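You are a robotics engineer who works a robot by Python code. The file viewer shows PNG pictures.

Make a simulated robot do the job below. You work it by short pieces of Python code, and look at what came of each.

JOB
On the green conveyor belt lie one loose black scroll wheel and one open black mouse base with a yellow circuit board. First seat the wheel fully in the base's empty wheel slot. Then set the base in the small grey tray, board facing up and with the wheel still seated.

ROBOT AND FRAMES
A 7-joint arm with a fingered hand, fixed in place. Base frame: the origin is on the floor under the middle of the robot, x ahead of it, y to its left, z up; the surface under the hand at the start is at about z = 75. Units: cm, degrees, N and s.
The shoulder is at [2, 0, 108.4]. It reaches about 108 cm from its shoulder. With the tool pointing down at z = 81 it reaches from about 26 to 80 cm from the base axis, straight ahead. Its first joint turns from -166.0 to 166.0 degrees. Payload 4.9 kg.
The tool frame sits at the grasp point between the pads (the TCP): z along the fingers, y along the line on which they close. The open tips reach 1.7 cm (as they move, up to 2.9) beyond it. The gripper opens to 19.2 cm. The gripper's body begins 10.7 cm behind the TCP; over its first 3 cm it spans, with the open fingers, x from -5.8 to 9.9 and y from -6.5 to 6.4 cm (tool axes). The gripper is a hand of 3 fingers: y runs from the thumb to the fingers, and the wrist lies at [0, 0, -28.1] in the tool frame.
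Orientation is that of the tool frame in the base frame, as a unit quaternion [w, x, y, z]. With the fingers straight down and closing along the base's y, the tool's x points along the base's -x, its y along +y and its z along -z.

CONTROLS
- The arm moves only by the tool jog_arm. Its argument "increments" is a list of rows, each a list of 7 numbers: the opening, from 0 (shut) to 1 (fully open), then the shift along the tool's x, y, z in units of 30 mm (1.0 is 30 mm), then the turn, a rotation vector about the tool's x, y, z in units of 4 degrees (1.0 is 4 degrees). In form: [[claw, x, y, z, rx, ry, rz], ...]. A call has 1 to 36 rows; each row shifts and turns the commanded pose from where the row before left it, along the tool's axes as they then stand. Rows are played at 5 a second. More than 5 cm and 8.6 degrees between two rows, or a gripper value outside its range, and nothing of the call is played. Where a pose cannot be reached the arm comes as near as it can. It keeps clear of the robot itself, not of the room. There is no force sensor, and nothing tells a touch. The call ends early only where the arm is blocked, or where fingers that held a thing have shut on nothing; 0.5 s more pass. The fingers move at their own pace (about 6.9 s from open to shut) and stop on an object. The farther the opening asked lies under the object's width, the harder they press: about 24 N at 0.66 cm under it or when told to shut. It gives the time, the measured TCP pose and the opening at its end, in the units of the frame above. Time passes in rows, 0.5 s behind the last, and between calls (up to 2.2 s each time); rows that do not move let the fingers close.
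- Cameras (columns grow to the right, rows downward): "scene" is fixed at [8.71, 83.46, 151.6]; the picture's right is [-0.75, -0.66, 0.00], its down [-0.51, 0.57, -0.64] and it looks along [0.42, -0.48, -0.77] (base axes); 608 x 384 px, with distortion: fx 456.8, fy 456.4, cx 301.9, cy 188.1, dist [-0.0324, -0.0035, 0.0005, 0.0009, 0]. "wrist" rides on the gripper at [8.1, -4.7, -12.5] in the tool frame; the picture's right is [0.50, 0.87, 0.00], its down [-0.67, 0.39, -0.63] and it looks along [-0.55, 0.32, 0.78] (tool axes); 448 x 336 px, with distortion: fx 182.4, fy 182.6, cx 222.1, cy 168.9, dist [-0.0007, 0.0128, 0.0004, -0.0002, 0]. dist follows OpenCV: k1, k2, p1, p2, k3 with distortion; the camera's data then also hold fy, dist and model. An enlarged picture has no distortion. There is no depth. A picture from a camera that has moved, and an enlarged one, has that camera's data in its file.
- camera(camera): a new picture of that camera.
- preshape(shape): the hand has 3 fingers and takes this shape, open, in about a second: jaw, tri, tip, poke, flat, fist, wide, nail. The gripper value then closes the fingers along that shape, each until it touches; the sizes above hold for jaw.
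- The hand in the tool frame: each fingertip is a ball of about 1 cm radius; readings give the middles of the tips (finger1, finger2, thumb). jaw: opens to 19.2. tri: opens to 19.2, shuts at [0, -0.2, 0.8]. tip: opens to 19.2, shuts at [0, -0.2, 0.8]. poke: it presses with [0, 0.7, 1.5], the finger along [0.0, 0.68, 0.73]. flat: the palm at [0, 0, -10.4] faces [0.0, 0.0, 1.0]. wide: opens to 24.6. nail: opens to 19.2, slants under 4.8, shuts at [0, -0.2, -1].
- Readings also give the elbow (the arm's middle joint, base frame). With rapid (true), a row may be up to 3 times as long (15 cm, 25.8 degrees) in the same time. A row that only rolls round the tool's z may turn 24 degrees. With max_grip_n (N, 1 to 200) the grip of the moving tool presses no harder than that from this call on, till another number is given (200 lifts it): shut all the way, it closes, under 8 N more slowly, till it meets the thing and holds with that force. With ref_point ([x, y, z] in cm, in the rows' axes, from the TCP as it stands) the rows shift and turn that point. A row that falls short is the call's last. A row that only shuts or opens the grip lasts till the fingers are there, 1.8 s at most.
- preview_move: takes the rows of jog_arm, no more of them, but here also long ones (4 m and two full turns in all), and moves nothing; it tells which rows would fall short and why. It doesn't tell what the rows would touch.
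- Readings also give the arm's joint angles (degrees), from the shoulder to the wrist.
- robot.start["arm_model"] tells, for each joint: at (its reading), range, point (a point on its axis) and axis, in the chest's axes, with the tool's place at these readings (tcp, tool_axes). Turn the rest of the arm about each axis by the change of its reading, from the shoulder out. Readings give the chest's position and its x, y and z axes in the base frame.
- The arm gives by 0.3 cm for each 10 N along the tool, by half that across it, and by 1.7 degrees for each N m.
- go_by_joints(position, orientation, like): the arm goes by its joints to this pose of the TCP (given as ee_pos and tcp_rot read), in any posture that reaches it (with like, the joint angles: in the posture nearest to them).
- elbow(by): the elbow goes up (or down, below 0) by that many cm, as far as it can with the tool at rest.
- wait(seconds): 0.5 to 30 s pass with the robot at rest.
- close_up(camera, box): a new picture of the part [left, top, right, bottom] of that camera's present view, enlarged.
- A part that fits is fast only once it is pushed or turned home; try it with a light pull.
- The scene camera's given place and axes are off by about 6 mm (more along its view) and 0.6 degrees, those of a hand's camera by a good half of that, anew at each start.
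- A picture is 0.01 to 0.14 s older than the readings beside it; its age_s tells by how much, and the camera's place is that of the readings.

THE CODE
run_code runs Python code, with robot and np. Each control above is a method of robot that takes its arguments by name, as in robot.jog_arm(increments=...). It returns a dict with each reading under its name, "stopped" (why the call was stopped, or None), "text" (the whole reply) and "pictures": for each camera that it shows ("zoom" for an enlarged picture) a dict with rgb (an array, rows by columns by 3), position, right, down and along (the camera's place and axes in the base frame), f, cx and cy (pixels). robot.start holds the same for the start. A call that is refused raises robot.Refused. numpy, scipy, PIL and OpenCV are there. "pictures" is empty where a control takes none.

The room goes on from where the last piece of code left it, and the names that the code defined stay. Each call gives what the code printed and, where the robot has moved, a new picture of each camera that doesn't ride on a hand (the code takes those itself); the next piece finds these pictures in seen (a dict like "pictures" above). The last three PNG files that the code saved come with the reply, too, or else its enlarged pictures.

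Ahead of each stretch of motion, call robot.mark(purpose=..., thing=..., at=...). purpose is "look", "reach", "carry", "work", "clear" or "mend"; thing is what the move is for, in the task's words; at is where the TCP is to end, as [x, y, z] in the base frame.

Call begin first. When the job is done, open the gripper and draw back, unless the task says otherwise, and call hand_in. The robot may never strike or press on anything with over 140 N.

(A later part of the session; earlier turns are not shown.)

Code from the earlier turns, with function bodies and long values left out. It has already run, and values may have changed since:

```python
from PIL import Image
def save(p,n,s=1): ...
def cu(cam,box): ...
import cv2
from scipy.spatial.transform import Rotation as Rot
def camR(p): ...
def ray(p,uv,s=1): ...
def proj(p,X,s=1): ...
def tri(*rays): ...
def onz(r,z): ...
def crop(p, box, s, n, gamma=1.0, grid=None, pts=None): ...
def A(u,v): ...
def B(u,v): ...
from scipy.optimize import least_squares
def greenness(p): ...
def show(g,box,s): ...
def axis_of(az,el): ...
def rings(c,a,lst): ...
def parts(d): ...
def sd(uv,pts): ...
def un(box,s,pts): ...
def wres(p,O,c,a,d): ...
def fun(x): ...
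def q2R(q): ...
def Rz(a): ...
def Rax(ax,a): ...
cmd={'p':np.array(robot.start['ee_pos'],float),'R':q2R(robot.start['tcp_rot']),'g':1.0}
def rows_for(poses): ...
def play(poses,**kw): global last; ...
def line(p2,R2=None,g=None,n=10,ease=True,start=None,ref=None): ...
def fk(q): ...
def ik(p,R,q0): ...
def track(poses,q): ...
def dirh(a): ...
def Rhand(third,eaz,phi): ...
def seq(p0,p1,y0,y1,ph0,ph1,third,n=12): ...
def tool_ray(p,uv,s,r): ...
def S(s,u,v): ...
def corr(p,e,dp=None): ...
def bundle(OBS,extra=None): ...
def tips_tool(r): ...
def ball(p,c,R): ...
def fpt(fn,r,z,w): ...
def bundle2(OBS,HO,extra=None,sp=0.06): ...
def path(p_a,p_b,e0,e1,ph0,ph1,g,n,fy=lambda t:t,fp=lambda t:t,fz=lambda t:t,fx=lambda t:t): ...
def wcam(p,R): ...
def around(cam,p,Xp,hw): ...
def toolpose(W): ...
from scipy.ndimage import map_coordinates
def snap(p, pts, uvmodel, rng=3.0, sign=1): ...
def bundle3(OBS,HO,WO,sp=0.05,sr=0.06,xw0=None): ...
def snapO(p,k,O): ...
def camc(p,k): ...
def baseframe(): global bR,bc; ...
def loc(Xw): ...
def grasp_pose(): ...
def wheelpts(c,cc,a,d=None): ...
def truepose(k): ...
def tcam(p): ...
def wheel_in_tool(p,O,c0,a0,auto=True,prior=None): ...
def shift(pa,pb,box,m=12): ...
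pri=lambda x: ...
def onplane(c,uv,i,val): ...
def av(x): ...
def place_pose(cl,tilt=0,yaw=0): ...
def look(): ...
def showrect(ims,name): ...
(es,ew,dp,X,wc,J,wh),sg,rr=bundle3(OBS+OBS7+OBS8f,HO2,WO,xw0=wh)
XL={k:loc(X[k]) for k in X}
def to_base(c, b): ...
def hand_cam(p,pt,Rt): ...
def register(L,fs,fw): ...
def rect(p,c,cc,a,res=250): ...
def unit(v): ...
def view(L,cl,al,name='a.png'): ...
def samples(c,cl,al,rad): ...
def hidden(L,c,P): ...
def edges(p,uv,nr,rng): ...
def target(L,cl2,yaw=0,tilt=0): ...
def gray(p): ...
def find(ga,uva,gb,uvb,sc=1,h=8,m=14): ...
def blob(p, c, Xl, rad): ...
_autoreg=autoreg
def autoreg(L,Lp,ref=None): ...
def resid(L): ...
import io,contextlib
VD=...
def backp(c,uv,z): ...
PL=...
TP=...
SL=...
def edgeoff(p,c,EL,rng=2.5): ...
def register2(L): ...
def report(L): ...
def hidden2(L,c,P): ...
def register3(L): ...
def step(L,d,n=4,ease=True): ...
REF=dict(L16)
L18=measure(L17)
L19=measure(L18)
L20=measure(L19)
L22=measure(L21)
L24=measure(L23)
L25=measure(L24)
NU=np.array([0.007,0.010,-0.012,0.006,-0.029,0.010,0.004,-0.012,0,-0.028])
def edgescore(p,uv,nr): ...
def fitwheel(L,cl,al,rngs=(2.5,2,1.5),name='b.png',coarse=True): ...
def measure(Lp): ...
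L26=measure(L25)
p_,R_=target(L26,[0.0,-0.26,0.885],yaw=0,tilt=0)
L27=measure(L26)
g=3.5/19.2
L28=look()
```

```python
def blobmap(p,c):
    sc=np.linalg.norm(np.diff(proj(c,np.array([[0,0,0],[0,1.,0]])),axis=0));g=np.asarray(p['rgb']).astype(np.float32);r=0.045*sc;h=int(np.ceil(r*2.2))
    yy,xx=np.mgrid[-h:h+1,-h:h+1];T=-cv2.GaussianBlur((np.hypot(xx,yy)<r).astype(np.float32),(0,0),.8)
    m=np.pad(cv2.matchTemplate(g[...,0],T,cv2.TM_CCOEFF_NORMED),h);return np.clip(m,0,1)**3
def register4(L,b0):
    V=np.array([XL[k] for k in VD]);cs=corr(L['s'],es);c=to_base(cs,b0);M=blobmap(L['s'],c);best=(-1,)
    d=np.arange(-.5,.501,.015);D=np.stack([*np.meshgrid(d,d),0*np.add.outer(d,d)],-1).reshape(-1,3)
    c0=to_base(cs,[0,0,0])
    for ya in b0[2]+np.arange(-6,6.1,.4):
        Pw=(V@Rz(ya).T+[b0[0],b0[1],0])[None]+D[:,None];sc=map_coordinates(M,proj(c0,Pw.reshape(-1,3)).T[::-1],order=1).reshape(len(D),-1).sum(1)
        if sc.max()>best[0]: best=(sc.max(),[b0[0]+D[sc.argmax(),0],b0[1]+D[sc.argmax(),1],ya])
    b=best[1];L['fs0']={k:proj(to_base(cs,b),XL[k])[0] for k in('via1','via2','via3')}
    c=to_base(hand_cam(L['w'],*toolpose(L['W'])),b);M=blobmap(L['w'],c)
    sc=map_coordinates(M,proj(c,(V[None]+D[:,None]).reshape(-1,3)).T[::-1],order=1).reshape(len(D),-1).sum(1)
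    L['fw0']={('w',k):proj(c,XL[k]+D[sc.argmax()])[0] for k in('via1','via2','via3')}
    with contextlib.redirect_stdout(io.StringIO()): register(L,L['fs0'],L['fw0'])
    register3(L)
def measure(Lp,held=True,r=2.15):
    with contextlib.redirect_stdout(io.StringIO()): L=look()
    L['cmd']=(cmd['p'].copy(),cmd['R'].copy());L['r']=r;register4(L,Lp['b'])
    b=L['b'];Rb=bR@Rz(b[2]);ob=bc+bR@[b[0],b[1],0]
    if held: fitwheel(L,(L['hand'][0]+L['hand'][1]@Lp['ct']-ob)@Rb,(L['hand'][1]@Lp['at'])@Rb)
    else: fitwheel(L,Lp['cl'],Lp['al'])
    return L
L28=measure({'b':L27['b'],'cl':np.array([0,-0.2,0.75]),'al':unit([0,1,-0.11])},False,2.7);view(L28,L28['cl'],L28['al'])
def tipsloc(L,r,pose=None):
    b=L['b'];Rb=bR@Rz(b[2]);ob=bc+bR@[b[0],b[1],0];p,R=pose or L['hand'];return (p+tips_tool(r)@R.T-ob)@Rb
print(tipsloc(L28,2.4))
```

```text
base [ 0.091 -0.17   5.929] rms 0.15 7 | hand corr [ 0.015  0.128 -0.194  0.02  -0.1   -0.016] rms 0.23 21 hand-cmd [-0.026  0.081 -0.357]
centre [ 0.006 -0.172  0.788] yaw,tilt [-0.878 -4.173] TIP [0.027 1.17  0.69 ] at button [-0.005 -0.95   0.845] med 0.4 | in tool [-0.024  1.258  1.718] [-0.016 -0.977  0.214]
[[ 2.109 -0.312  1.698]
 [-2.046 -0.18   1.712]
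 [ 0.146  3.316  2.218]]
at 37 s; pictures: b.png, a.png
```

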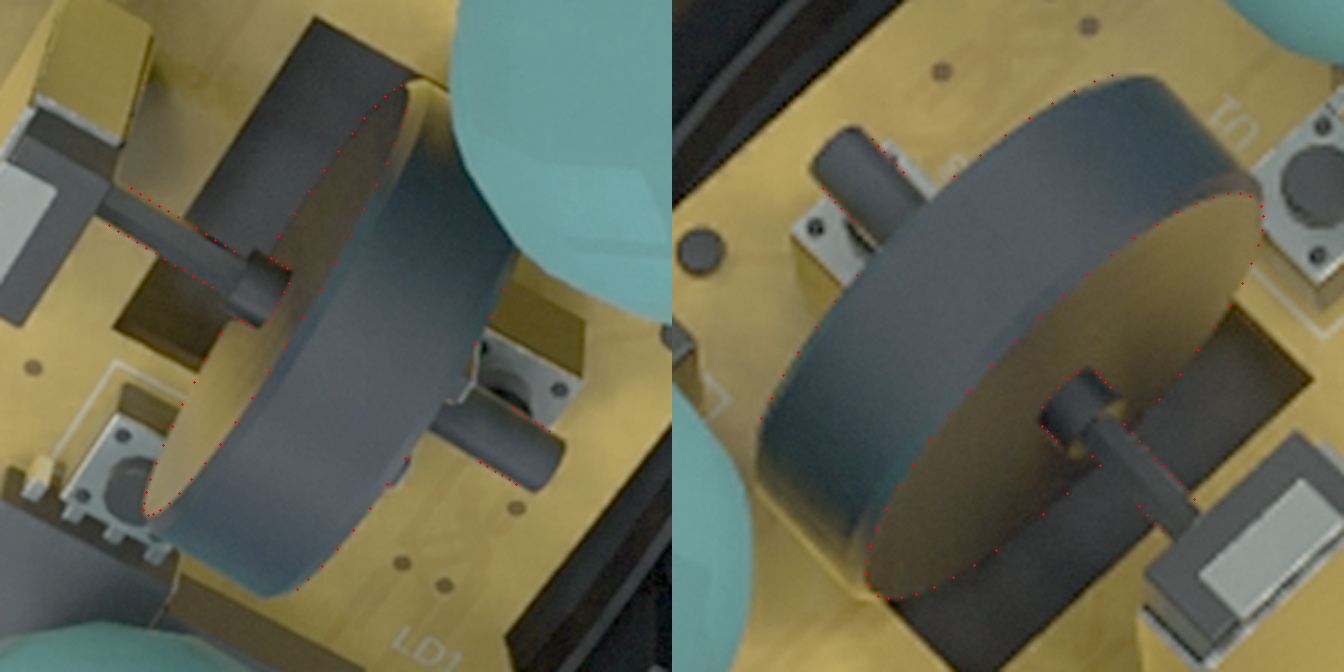

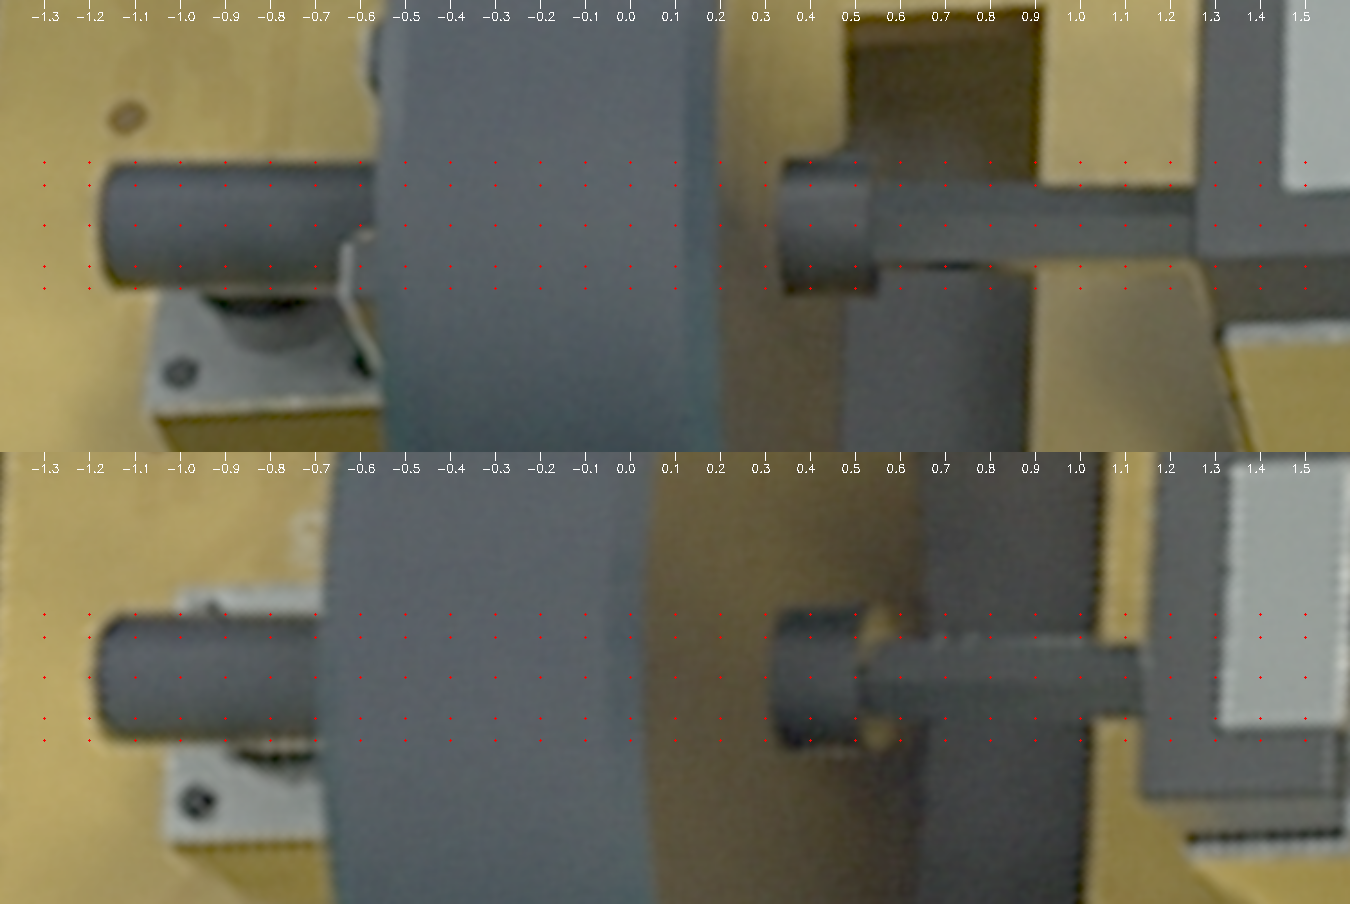

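```python
def hand_to(L,mid,r,dyaw=0,dtilt=0):
    b=L['b'];Rb=bR@Rz(b[2]);ob=bc+bR@[b[0],b[1],0];dR=Rb@Rz(dyaw)@Rax([1,0,0],dtilt)@Rb.T
    p2=ob+Rb@np.array(mid)-dR@L['hand'][1]@np.array([0,r/2,0.8]);return L['cmd'][0]+p2-L['hand'][0],dR@L['cmd'][1]
p_,R_=hand_to(L28,[0.02,-0.17,1.37],2.33,1.6)
robot.mark(purpose='mend',thing='scroll wheel',at=[float(v) for v in p_])
r29=play(line(p_,R_,3.15/19.2,3))
L29=measure(L28,False,2.55);print(tipsloc(L29,2.33))
```

```text
clock: 38.4
ee_pos: [34.56, 62.58, 78.15]
tcp_rot: [-0.053, 0.726, 0.683, -0.049]
finger_gap: 3.06
shape: jaw
fingertips: [[2.29, 1.32, 0.82], [-2.25, 1.31, 0.68], [0.0, -2.55, 0.75]]
joint angles: [-65.1, 56.2, 10.0, 50.7, 8.3, 66.3, 65.0]
elbow: [15.8, 30.06, 121.87]
joints allow a turn about the tool's z of: [100.0, -230.0]
chest position: [0.17, -0.05, 108.51]
chest axes: [[1.0, 0.0004, -0.001], [-0.0004, 1.0, 0.0009], [0.001, -0.0009, 1.0]]
stopped None err [-0.053 -0.069 -0.219] [ 0.232 -0.077  0.261]
base [ 0.09  -0.171  5.919] rms 0.12 6 | hand corr [ 0.051  0.175 -0.042  0.009 -0.061  0.089] rms 0.21 21 hand-cmd [-0.038  0.074 -0.258]
centre [ 0.005 -0.177  0.787] yaw,tilt [-0.816 -3.867] TIP [0.024 1.165 0.697] at button [-0.006 -0.95   0.84 ] med 0.39 | in tool [-0.01   1.267  1.472] [ 0.016 -0.977  0.211]
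[[ 2.034 -0.17   1.464]
 [-2.002 -0.175  1.47 ]
 [ 0.012  3.286  1.971]]
at 38 s; pictures: scene, b.png
```

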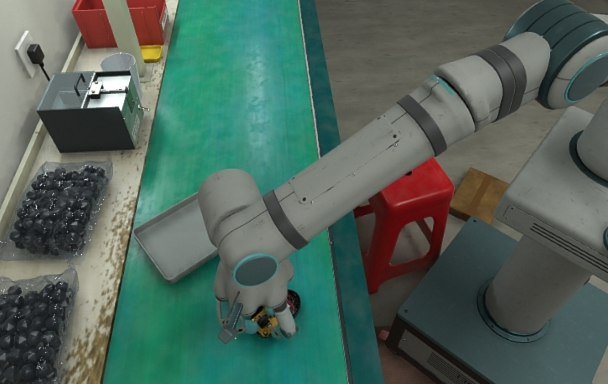

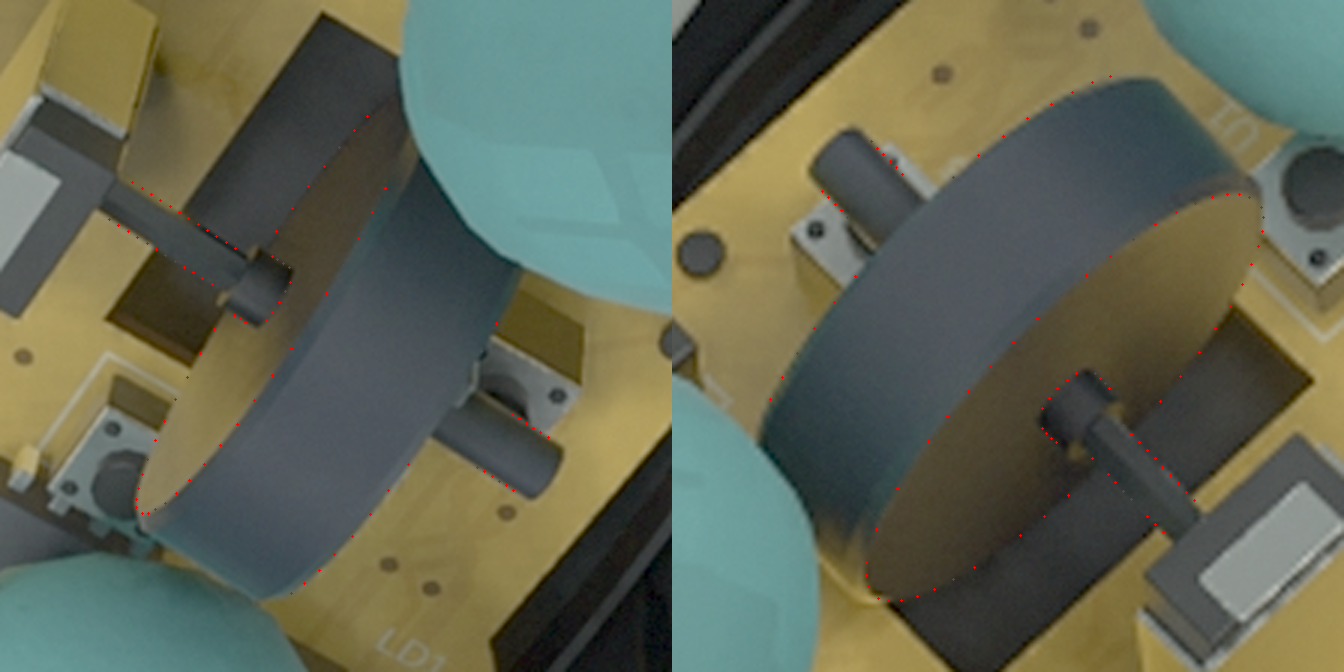

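```python
pc=cmd['p']+bR@[-0.01,-0.02,-0.09];g=2.3/19.2
r30=play([(pc,cmd['R'],cmd['g']),(pc,cmd['R'],g),(pc,cmd['R'],g)],max_grip_n=3.5)
L30=measure(L29,False,2.25);print(tipsloc(L30,2.25))
```

```text
clock: 39.3
ee_pos: [34.64, 62.6, 77.97]
tcp_rot: [-0.053, 0.726, 0.683, -0.049]
finger_gap: 2.77
shape: jaw
fingertips: [[2.0, 1.04, 0.69], [-1.87, 0.98, 0.58], [0.06, -2.1, 0.76]]
joint angles: [-65.0, 56.3, 10.1, 50.7, 8.3, 66.2, 64.9]
elbow: [16.03, 30.19, 122.03]
joints allow a turn about the tool's z of: [100.0, -230.0]
chest position: [0.17, -0.05, 108.51]
chest axes: [[1.0, 0.0004, -0.001], [-0.0004, 1.0, 0.0009], [0.001, -0.0009, 1.0]]
stopped None err [ 0.009 -0.035 -0.309] [ 0.232 -0.077  0.261]
base [ 0.062 -0.138  6.647] rms 0.17 5 | hand corr [-0.026  0.037 -0.155  0.031 -0.084  0.045] rms 0.23 11 hand-cmd [-0.11 -0.   -0.34]
centre [-0.042 -0.17   0.803] yaw,tilt [-0.01  -4.314] TIP [-0.041  1.171  0.701] at button [-0.042 -0.95   0.862] med 0.3 | in tool [0.014 1.115 1.304] [-0.01  -0.976  0.219]
[[ 1.893 -0.274  1.295]
 [-2.003 -0.231  1.306]
 [-0.017  3.086  1.79 ]]
at 39 s; pictures: scene, b.png
```

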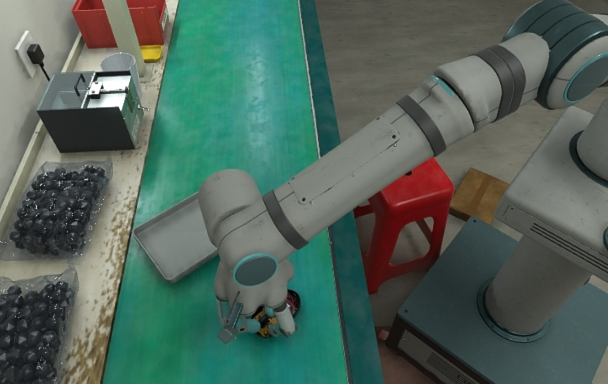

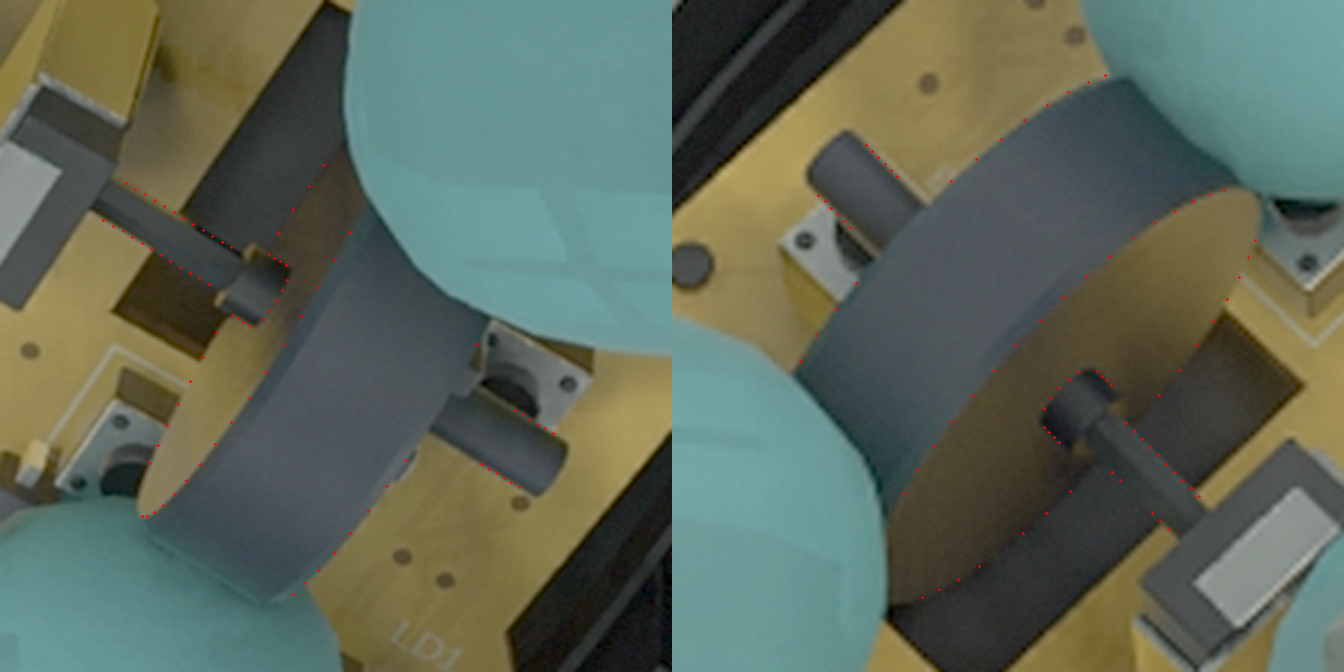

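```python
L31=measure(L30,True,2.25);print(tipsloc(L31,2.25))
```

```text
base [ 0.062 -0.138  6.652] rms 0.17 5 | hand corr [-0.026  0.038 -0.154  0.031 -0.083  0.048] rms 0.24 11 hand-cmd [-0.11  -0.    -0.339]
centre [-0.042 -0.17   0.802] yaw,tilt [-0.018 -4.309] TIP [-0.041  1.171  0.701] at button [-0.042 -0.95   0.861] med 0.34 | in tool [0.013 1.116 1.305] [-0.01  -0.976  0.219]
[[ 1.894 -0.274  1.296]
 [-2.003 -0.231  1.306]
 [-0.017  3.087  1.79 ]]
at 39 s; pictures: b.png
```

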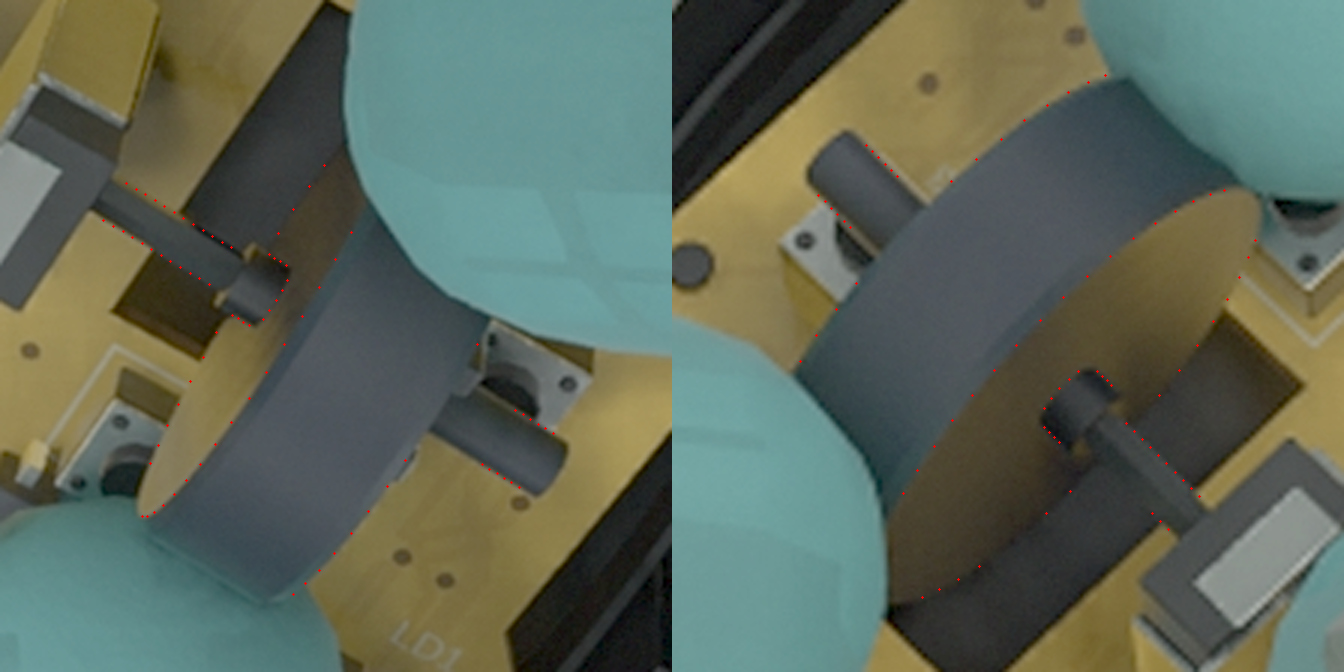

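```python
robot.mark(purpose='work',thing='scroll wheel',at=[float(v) for v in target(L31,[0,0.15,0.85])[0]])
r32=play(line(*target(L31,[-0.02,-0.25,0.885],yaw=0,tilt=-1.0),None,4))
L32=measure(L31,True,2.25)
```

```text
clock: 40.5
ee_pos: [34.72, 62.67, 78.19]
tcp_rot: [-0.071, 0.725, 0.682, -0.071]
finger_gap: 2.71
shape: jaw
fingertips: [[2.0, 1.01, 0.8], [-1.98, 1.06, 0.73], [0.06, -2.1, 0.76]]
joint angles: [-63.7, 59.1, 8.5, 47.4, 11.1, 70.1, 63.0]
elbow: [17.04, 30.47, 121.06]
joints allow a turn about the tool's z of: [110.0, -230.0]
chest position: [0.17, -0.05, 108.51]
chest axes: [[1.0, 0.0004, -0.001], [-0.0004, 1.0, 0.0009], [0.001, -0.0009, 1.0]]
stopped None err [-0.078  0.021 -0.222] [-0.139 -0.133  0.268]
base [ 0.087 -0.204  7.757] rms 1.67 5 | hand corr [-0.114  0.064 -0.117 -0.059 -1.251 -0.177] rms 1.13 9 hand-cmd [-0.034  0.056 -0.288]
centre [-0.024 -0.175  0.837] yaw,tilt [-0.474 -2.525] TIP [-0.013  1.168  0.778] at button [-0.03  -0.95   0.871] med 0.67 | in tool [-0.042  1.145  1.42 ] [-0.024 -0.974  0.224]
at 40 s; pictures: scene, b.png
```

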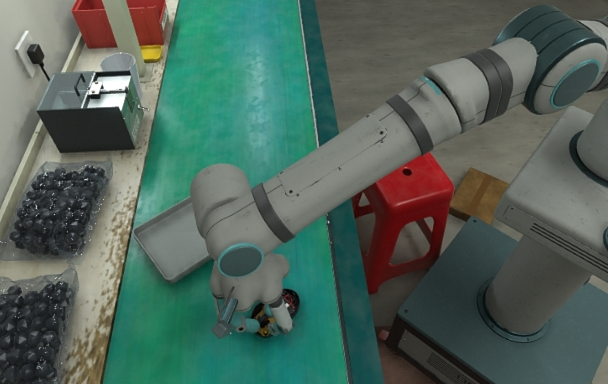

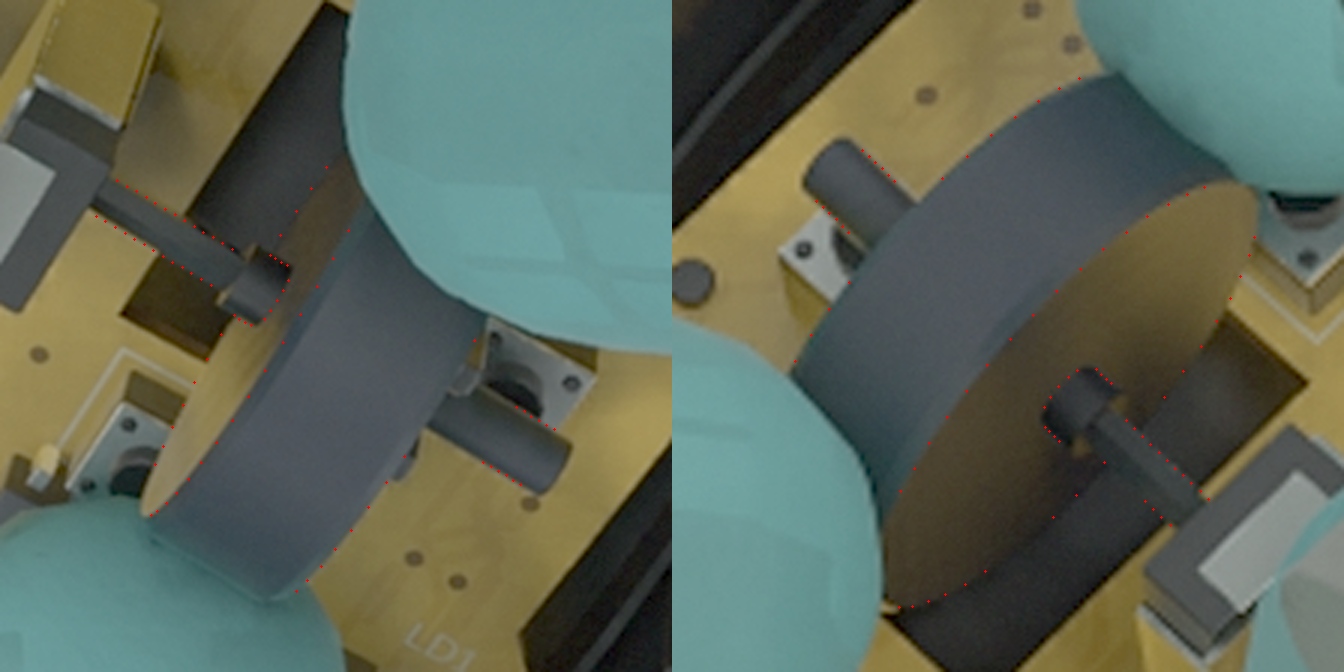

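```python
L33=measure(L32,True,2.25);Image.new('RGB',(8,8)).save('b.png')
```

```text
base [ 0.081 -0.163  8.627] rms 0.64 4 | hand corr [-0.11   0.113 -0.006  0.015 -0.095  0.139] rms 0.72 8 hand-cmd [ 0.015  0.059 -0.177]
centre [-0.022 -0.205  0.852] yaw,tilt [-1.193 -1.966] TIP [0.006 1.138 0.806] at button [-0.037 -0.95   0.877] med 0.57 | in tool [-0.09   1.181  1.493] [-0.021 -0.972  0.234]
at 40 s; pictures: b.png
```

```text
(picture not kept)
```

```python
def bpose(b):
    b=np.r_[b,np.zeros(6-len(b))];return bc+bR@[b[0],b[1],b[3]],bR@Rz(b[2])@Rot.from_rotvec(np.radians([b[4],b[5],0])).as_matrix()
def to_base(c,b):
    ob,Rb=bpose(b);q=dict(c);q['position']=(np.array(c['position'])-ob)@Rb;q['right'],q['down'],q['along']=(Rb.T@camR(c)).T;return q
EALL=PL+TP[4:]+SL
EB=np.r_[np.zeros(len(PL)),np.zeros(6),np.full(len(SL),.004)]
def register6(L):
    pt,Rt=toolpose(L['W']);cs=corr(L['s'],es)
    hp=lambda x:(pt+x[6:9],Rot.from_rotvec(np.radians(x[9:])).as_matrix()@Rt)
    cams=lambda x:{'s':to_base(cs,x[:6]),'w':to_base(hand_cam(L['w'],*hp(x)),x[:6]),'wf':to_base(hand_cam(L['wf'],*hp(x)),x[:6])}
    x=np.r_[np.r_[L['b'],np.zeros(6-len(L['b']))],L['hand'][0]-pt,np.zeros(3)];C={k:L['c'+k] for k in('s','w','wf')}
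    P=np.array([e[0] for e in EALL])+EB[:,None]*np.array([e[1] for e in EALL]);Nn=np.array([e[1] for e in EALL],float)
    for it in range(3):
        pts=[(im,k,u) for im in C for k in VD for u in[blob(L[im],C[im],XL[k],.045)] if u is not None];E={}
        for im in('s','w'):
            uv=proj(C[im],P);tg=proj(C[im],P+.01*np.cross(Nn,[0,0,1]))-uv;tg/=np.linalg.norm(tg,axis=1)[:,None];nr=np.c_[-tg[:,1],tg[:,0]];e,m=edges(L[im],uv,nr,2);E[im]=(e,nr,(m>4)&~hidden2(L,C[im],P))
        def f(x):
            c=cams(x);d=np.concatenate([(proj(c[im],XL[k])[0]-u)/.2 for im,k,u in pts]+[((proj(c[im],P)-e)*nr).sum(1)[ok]/.5 for im,(e,nr,ok) in E.items()])
            return np.r_[x[3:6]/[.1,1.5,1.5],x[6:9]/.1,x[9:]/.12,np.sign(d)*1.5*np.sqrt(np.log1p((d/1.5)**2))]
        r=least_squares(f,x);x=r.x;C=cams(x)
    L['b']=x[:6];L['hand']=hp(x)
    for k in C: L['c'+k]=C[k]
    print('base df,dl,yaw,dz,roll,pitch',x[:6],'rms',np.std(r.fun[9:]).round(2),len(pts),'hand-cmd',(L['hand'][0]-L['cmd'][0])@bR)
def intool(L):
    ob,Rb=bpose(L['b']);L['ct']=L['hand'][1].T@(ob+Rb@L['cl']-L['hand'][0]);L['at']=L['hand'][1].T@Rb@L['al']
def say(L):
    cl,al=L['cl'],L['al'];print('centre',cl,'yaw,tilt',np.degrees([-al[0],al[2]]),'TIP',L['tip'],'at button',cl+al*(-0.95-cl[1])/al[1],'| in tool',L['ct'],L['at'])
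def measure(Lp,held=True,r=2.25):
    with contextlib.redirect_stdout(io.StringIO()):
        L=look();L['cmd']=(cmd['p'].copy(),cmd['R'].copy());L['r']=r;register4(L,Lp['b'][:3])
    register6(L);ob,Rb=bpose(L['b'])
    with contextlib.redirect_stdout(io.StringIO()):
        if held: fitwheel(L,(L['hand'][0]+L['hand'][1]@Lp['ct']-ob)@Rb,(L['hand'][1]@Lp['at'])@Rb)
        else: fitwheel(L,Lp['cl'],Lp['al'])
    intool(L);say(L);return L
for L in(L28,L31,L32,L33):
    register6(L)
    with contextlib.redirect_stdout(io.StringIO()): fitwheel(L,L['cl'],L['al'])
    intool(L);say(L)
view(L33,L33['cl'],L33['al'])
```

```text
base df,dl,yaw,dz,roll,pitch [ 0.111 -0.136  5.926  0.087  0.019 -0.112] rms 0.47 24 hand-cmd [-0.005  0.116 -0.265]
centre [ 0.006 -0.172  0.785] yaw,tilt [-0.869 -4.2  ] TIP [0.027 1.169 0.687] at button [-0.006 -0.95   0.843] | in tool [-0.027  1.26   1.724] [-0.016 -0.977  0.214]
base df,dl,yaw,dz,roll,pitch [ 0.074 -0.119  6.629  0.051 -0.053 -0.048] rms 0.47 12 hand-cmd [-0.086  0.025 -0.266]
centre [-0.042 -0.171  0.8  ] yaw,tilt [ 0.004 -4.229] TIP [-0.042  1.17   0.701] at button [-0.042 -0.95   0.858] | in tool [0.    1.124 1.328] [-0.011 -0.976  0.219]
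base df,dl,yaw,dz,roll,pitch [ 0.118 -0.146  7.845  0.125  2.096 -0.32 ] rms 0.5 12 hand-cmd [-0.057  0.04  -0.26 ]
centre [-0.039 -0.171  0.793] yaw,tilt [-0.433 -4.124] TIP [-0.029  1.17   0.696] at button [-0.045 -0.95   0.849] | in tool [-0.003  1.123  1.36 ] [-0.023 -0.972  0.235]
base df,dl,yaw,dz,roll,pitch [ 0.116 -0.148  7.842  0.12   2.099 -0.324] rms 0.51 12 hand-cmd [-0.057  0.038 -0.264]
centre [-0.04  -0.172  0.791] yaw,tilt [-0.415 -4.151] TIP [-0.03   1.169  0.694] at button [-0.046 -0.95   0.848] | in tool [-0.004  1.125  1.363] [-0.023 -0.972  0.235]
at 40 s; pictures: b.png, a.png
```

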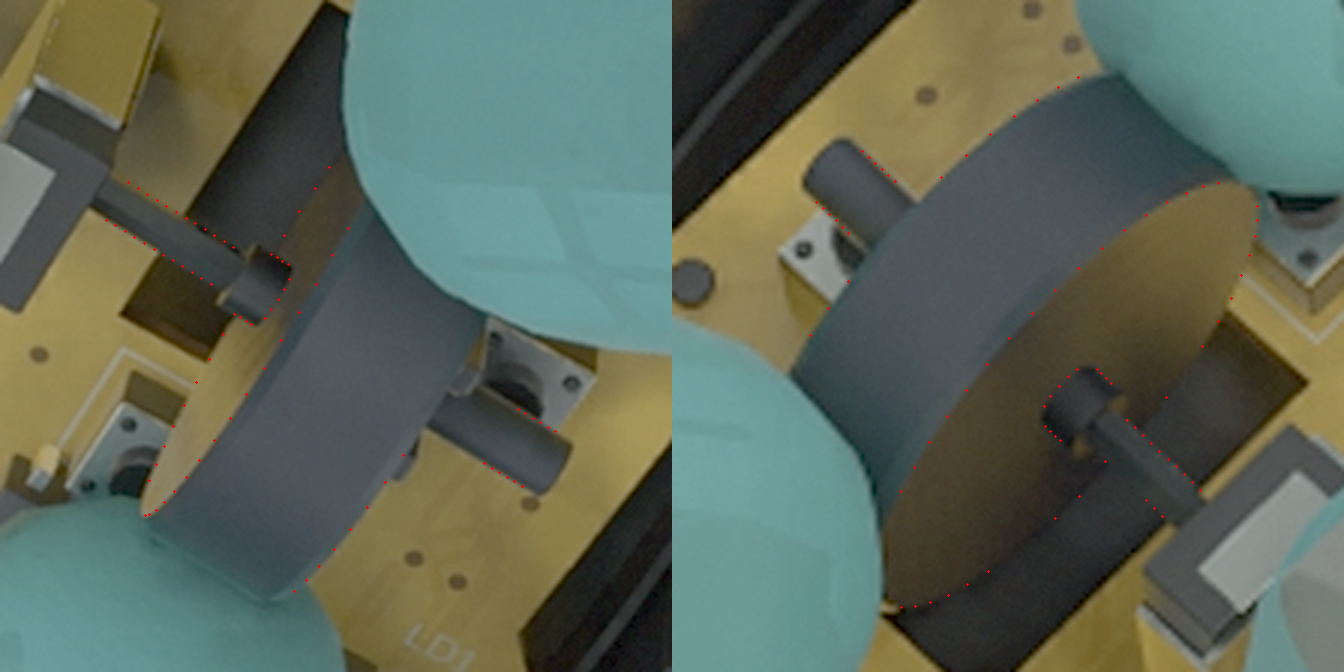

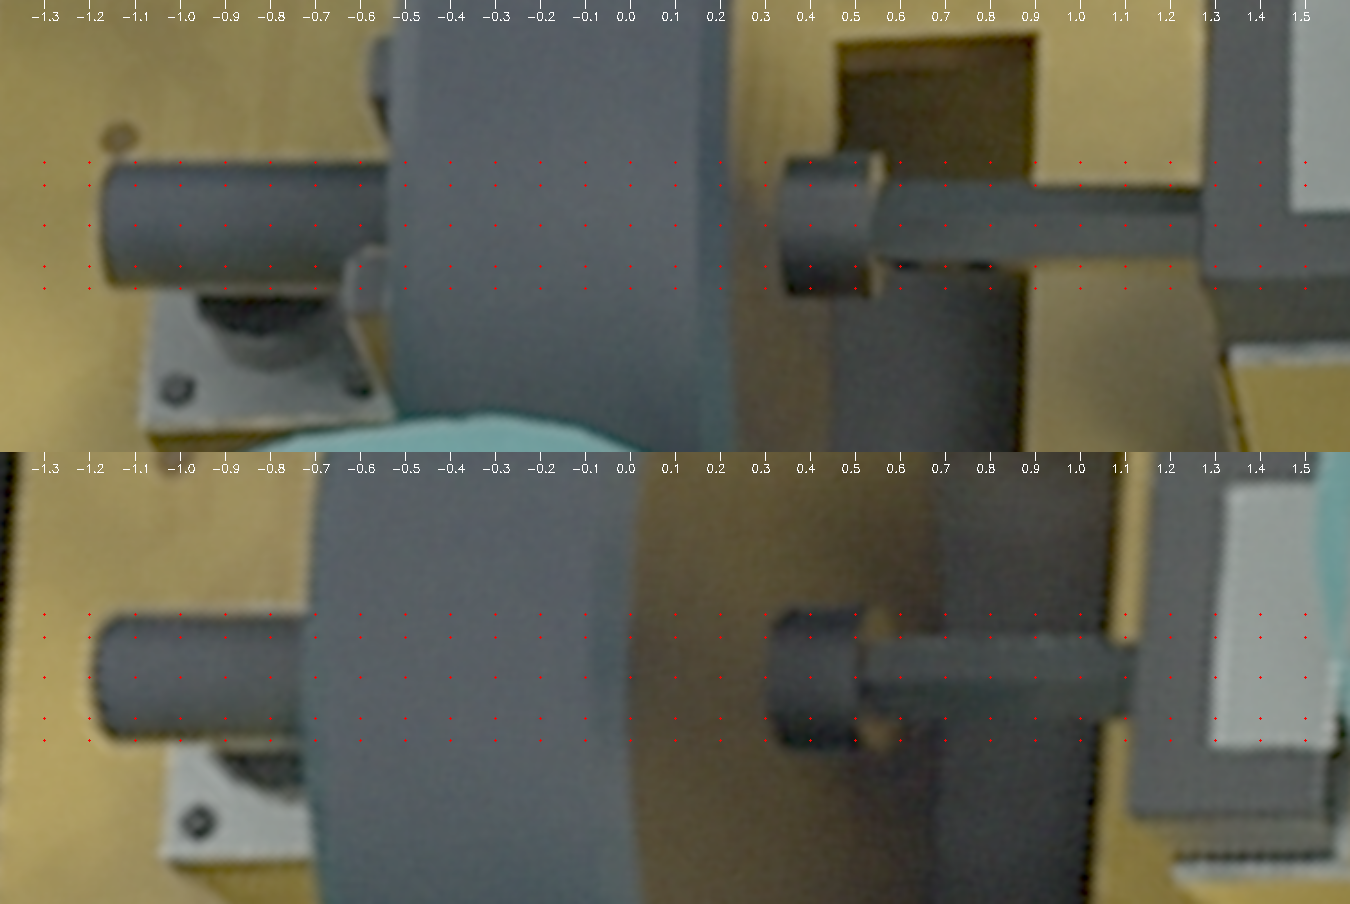

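```python
def rigid(L,piv,rv,d=(0,0,0)):
    # turn the hand by rv (degrees, level base axes) about a point of the base frame, then shift it
    ob,Rb=bpose(L['b']);Rl=bR@Rz(L['b'][2]);P=ob+Rb@np.array(piv);dR=Rot.from_rotvec(Rl@np.radians(rv)).as_matrix()
    p2=P+dR@(L['hand'][0]-P)+Rl@np.array(d);return L['cmd'][0]+p2-L['hand'][0],dR@L['cmd'][1]
def tipsread(L,r_):
    ob,Rb=bpose(L['b']);return (L['hand'][0]+np.array(r_['fingertips'])@L['hand'][1].T-ob)@Rb
print(tipsread(L33,r32))
p_,R_=rigid(L33,L33['cl'],[0,-7.5,0],[0.03,-0.01,0.02])
robot.mark(purpose='mend',thing='scroll wheel',at=[float(v) for v in p_])
r34=play(line(p_,R_,None,6))
L34=measure(L33);print(tipsread(L34,r34));view(L34,L34['cl'],L34['al'])
```

```text
[[ 1.971 -0.214  1.341]
 [-2.008 -0.151  1.449]
 [ 0.133  2.906  1.914]]
clock: 42.1
ee_pos: [34.69, 62.53, 78.13]
tcp_rot: [-0.117, 0.718, 0.686, -0.025]
finger_gap: 2.59
shape: jaw
fingertips: [[1.87, 0.96, 0.72], [-1.93, 0.9, 0.72], [0.04, -1.92, 0.62]]
joint angles: [-62.4, 51.2, 12.6, 55.8, 15.8, 59.8, 57.2]
elbow: [16.78, 28.51, 124.41]
joints allow a turn about the tool's z of: [110.0, -230.0]
chest position: [0.17, -0.05, 108.51]
chest axes: [[1.0, 0.0004, -0.001], [-0.0004, 1.0, 0.001], [0.001, -0.001, 1.0]]
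stopped None err [-0.113  0.056 -0.294] [-0.13  -0.165  0.379]
base df,dl,yaw,dz,roll,pitch [ 0.13  -0.017  7.724  0.018  0.049  0.053] rms 0.5 14 hand-cmd [-0.054  0.111 -0.199]
centre [-0.042 -0.155  0.935] yaw,tilt [-0.74  -1.376] TIP [-0.024  1.19   0.903] at button [-0.052 -0.95   0.954] | in tool [-0.021  1.025  1.417] [-0.018 -0.974  0.226]
[[ 1.745 -0.284  1.86 ]
 [-2.024 -0.119  1.4  ]
 [-0.076  2.567  2.315]]
at 42 s; pictures: scene, b.png, a.png
```

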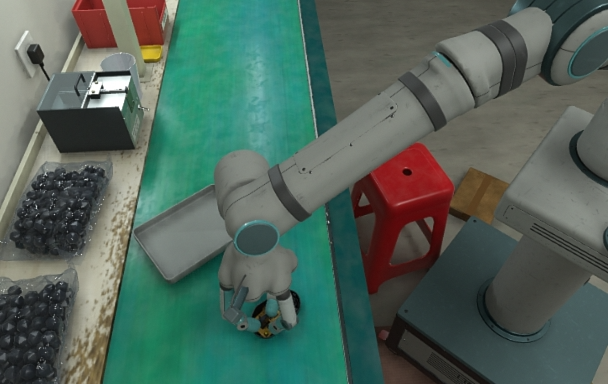

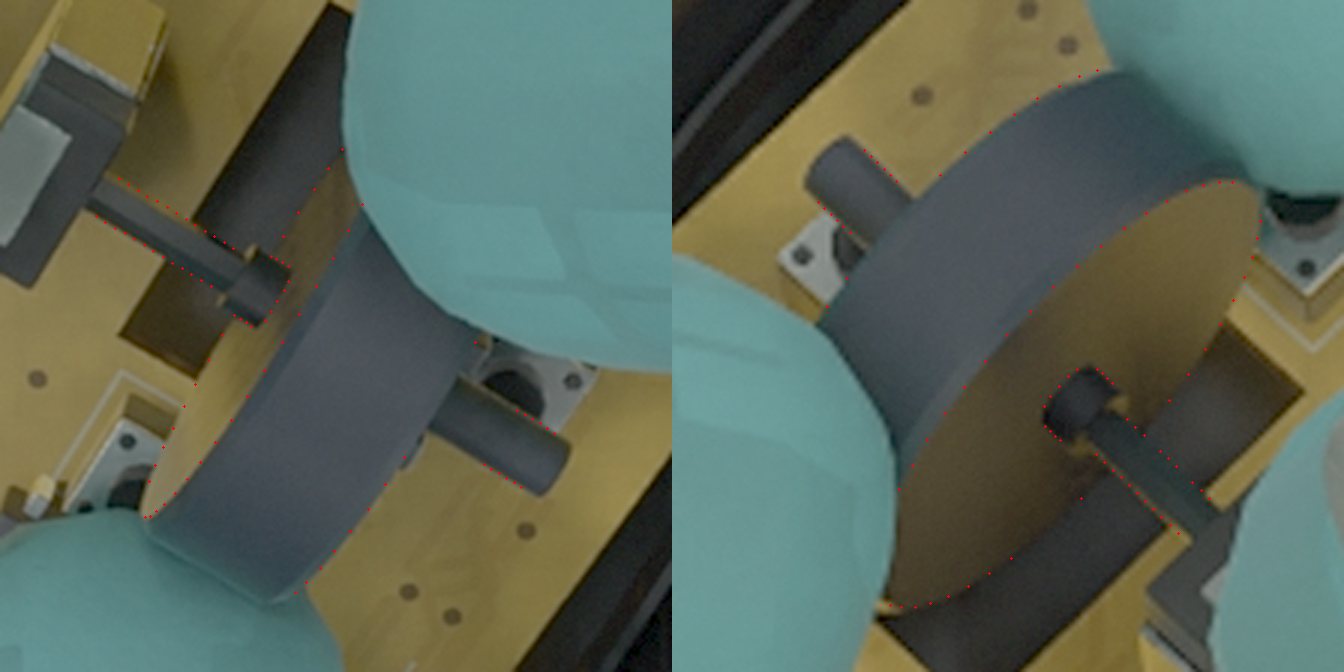

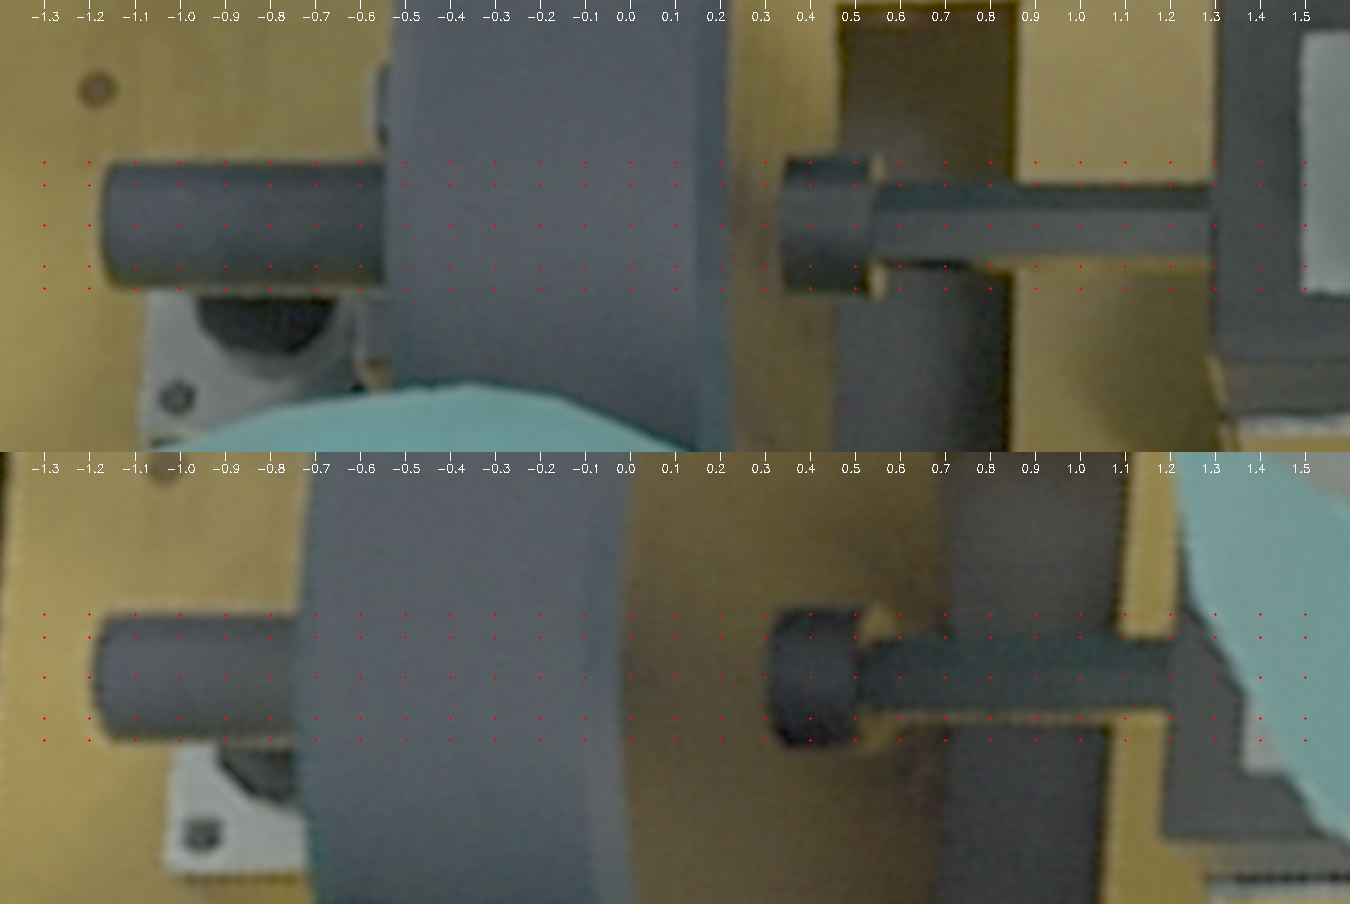

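```python
L35=measure(L34)
robot.mark(purpose='work',thing='scroll wheel',at=[float(v) for v in rigid(L35,L35['cl'],[0,0,0],[0,0.3,-0.07])[0]])
def nudge(L,ds):
    Rl=bR@Rz(L['b'][2]);return play([(cmd['p']+Rl@np.array(d,float),cmd['R'],cmd['g']) for d in ds])
df,dz=-L35['tip'][0],0.845-L35['tip'][2]
r36=nudge(L35,[(df,0,.3*dz),(df,.01,.65*dz),(df,.025,dz)])
L36=measure(L35)
```

```text
base df,dl,yaw,dz,roll,pitch [ 0.13  -0.018  7.724  0.015  0.055  0.066] rms 0.5 14 hand-cmd [-0.054  0.11  -0.201]
centre [-0.047 -0.156  0.925] yaw,tilt [-0.618 -1.332] TIP [-0.033  1.188  0.894] at button [-0.056 -0.95   0.944] | in tool [-0.028  1.029  1.426] [-0.02  -0.974  0.225]
clock: 42.8
ee_pos: [34.71, 62.53, 78.11]
tcp_rot: [-0.117, 0.719, 0.685, -0.026]
finger_gap: 2.54
shape: jaw
fingertips: [[1.92, 0.91, 0.75], [-1.93, 0.9, 0.72], [0.04, -1.92, 0.62]]
joint angles: [-62.4, 51.3, 12.5, 55.7, 15.7, 59.8, 57.3]
elbow: [16.96, 28.27, 124.13]
joints allow a turn about the tool's z of: [110.0, -230.0]
chest position: [0.17, -0.06, 108.51]
chest axes: [[1.0, 0.0004, -0.001], [-0.0004, 1.0, 0.001], [0.001, -0.001, 1.0]]
stopped None err [-0.069  0.022 -0.265] [-0.225 -0.072  0.232]
base df,dl,yaw,dz,roll,pitch [ 0.144 -0.005  7.709  0.022  0.133  0.151] rms 0.68 14 hand-cmd [-0.079  0.061 -0.151]
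centre [-0.045 -0.157  0.925] yaw,tilt [-0.815 -1.163] TIP [-0.026  1.188  0.898] at button [-0.056 -0.95   0.941] | in tool [-0.008  1.     1.429] [-0.017 -0.975  0.222]
at 43 s; pictures: scene, b.png
```

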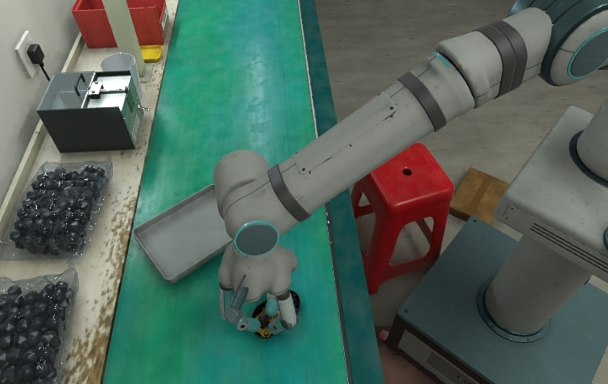

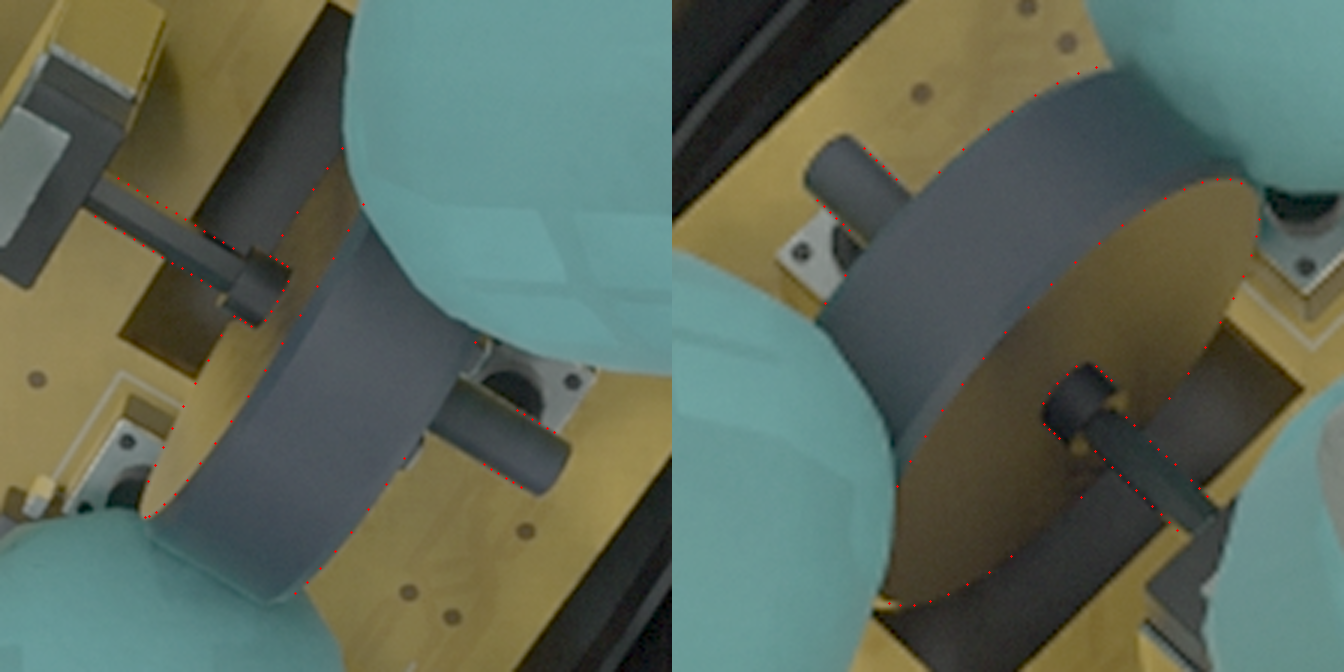

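```python
p_,R_=rigid(L36,L36['cl'],[0,7.0,0],[0.0,-0.02,-0.02])
r37=play(line(p_,R_,None,6))
L37=measure(L36);print(tipsread(L37,r37))
```

```text
clock: 44.4
ee_pos: [34.72, 62.76, 78.17]
tcp_rot: [-0.076, 0.724, 0.683, -0.067]
finger_gap: 2.54
shape: jaw
fingertips: [[1.92, 0.91, 0.75], [-1.81, 0.79, 0.73], [0.04, -1.92, 0.62]]
joint angles: [-63.7, 58.5, 8.9, 48.1, 11.5, 69.1, 62.6]
elbow: [17.03, 30.48, 120.97]
joints allow a turn about the tool's z of: [110.0, -230.0]
chest position: [0.17, -0.05, 108.51]
chest axes: [[1.0, 0.0004, -0.001], [-0.0004, 1.0, 0.0009], [0.001, -0.0009, 1.0]]
stopped None err [-0.085  0.057 -0.194] [ 0.104 -0.08   0.356]
base df,dl,yaw,dz,roll,pitch [ 0.111  0.046  7.889 -0.072 -0.077  0.137] rms 0.71 13 hand-cmd [-0.035  0.073 -0.303]
centre [ 0.029 -0.236  0.841] yaw,tilt [-0.953 -0.312] TIP [0.051 1.109 0.834] at button [ 0.017 -0.95   0.845] | in tool [-0.011  1.007  1.433] [-0.017 -0.978  0.209]
[[ 1.953 -0.345  1.544]
 [-1.772 -0.107  1.56 ]
 [ 0.16   2.461  2.234]]
at 44 s; pictures: scene, b.png
```

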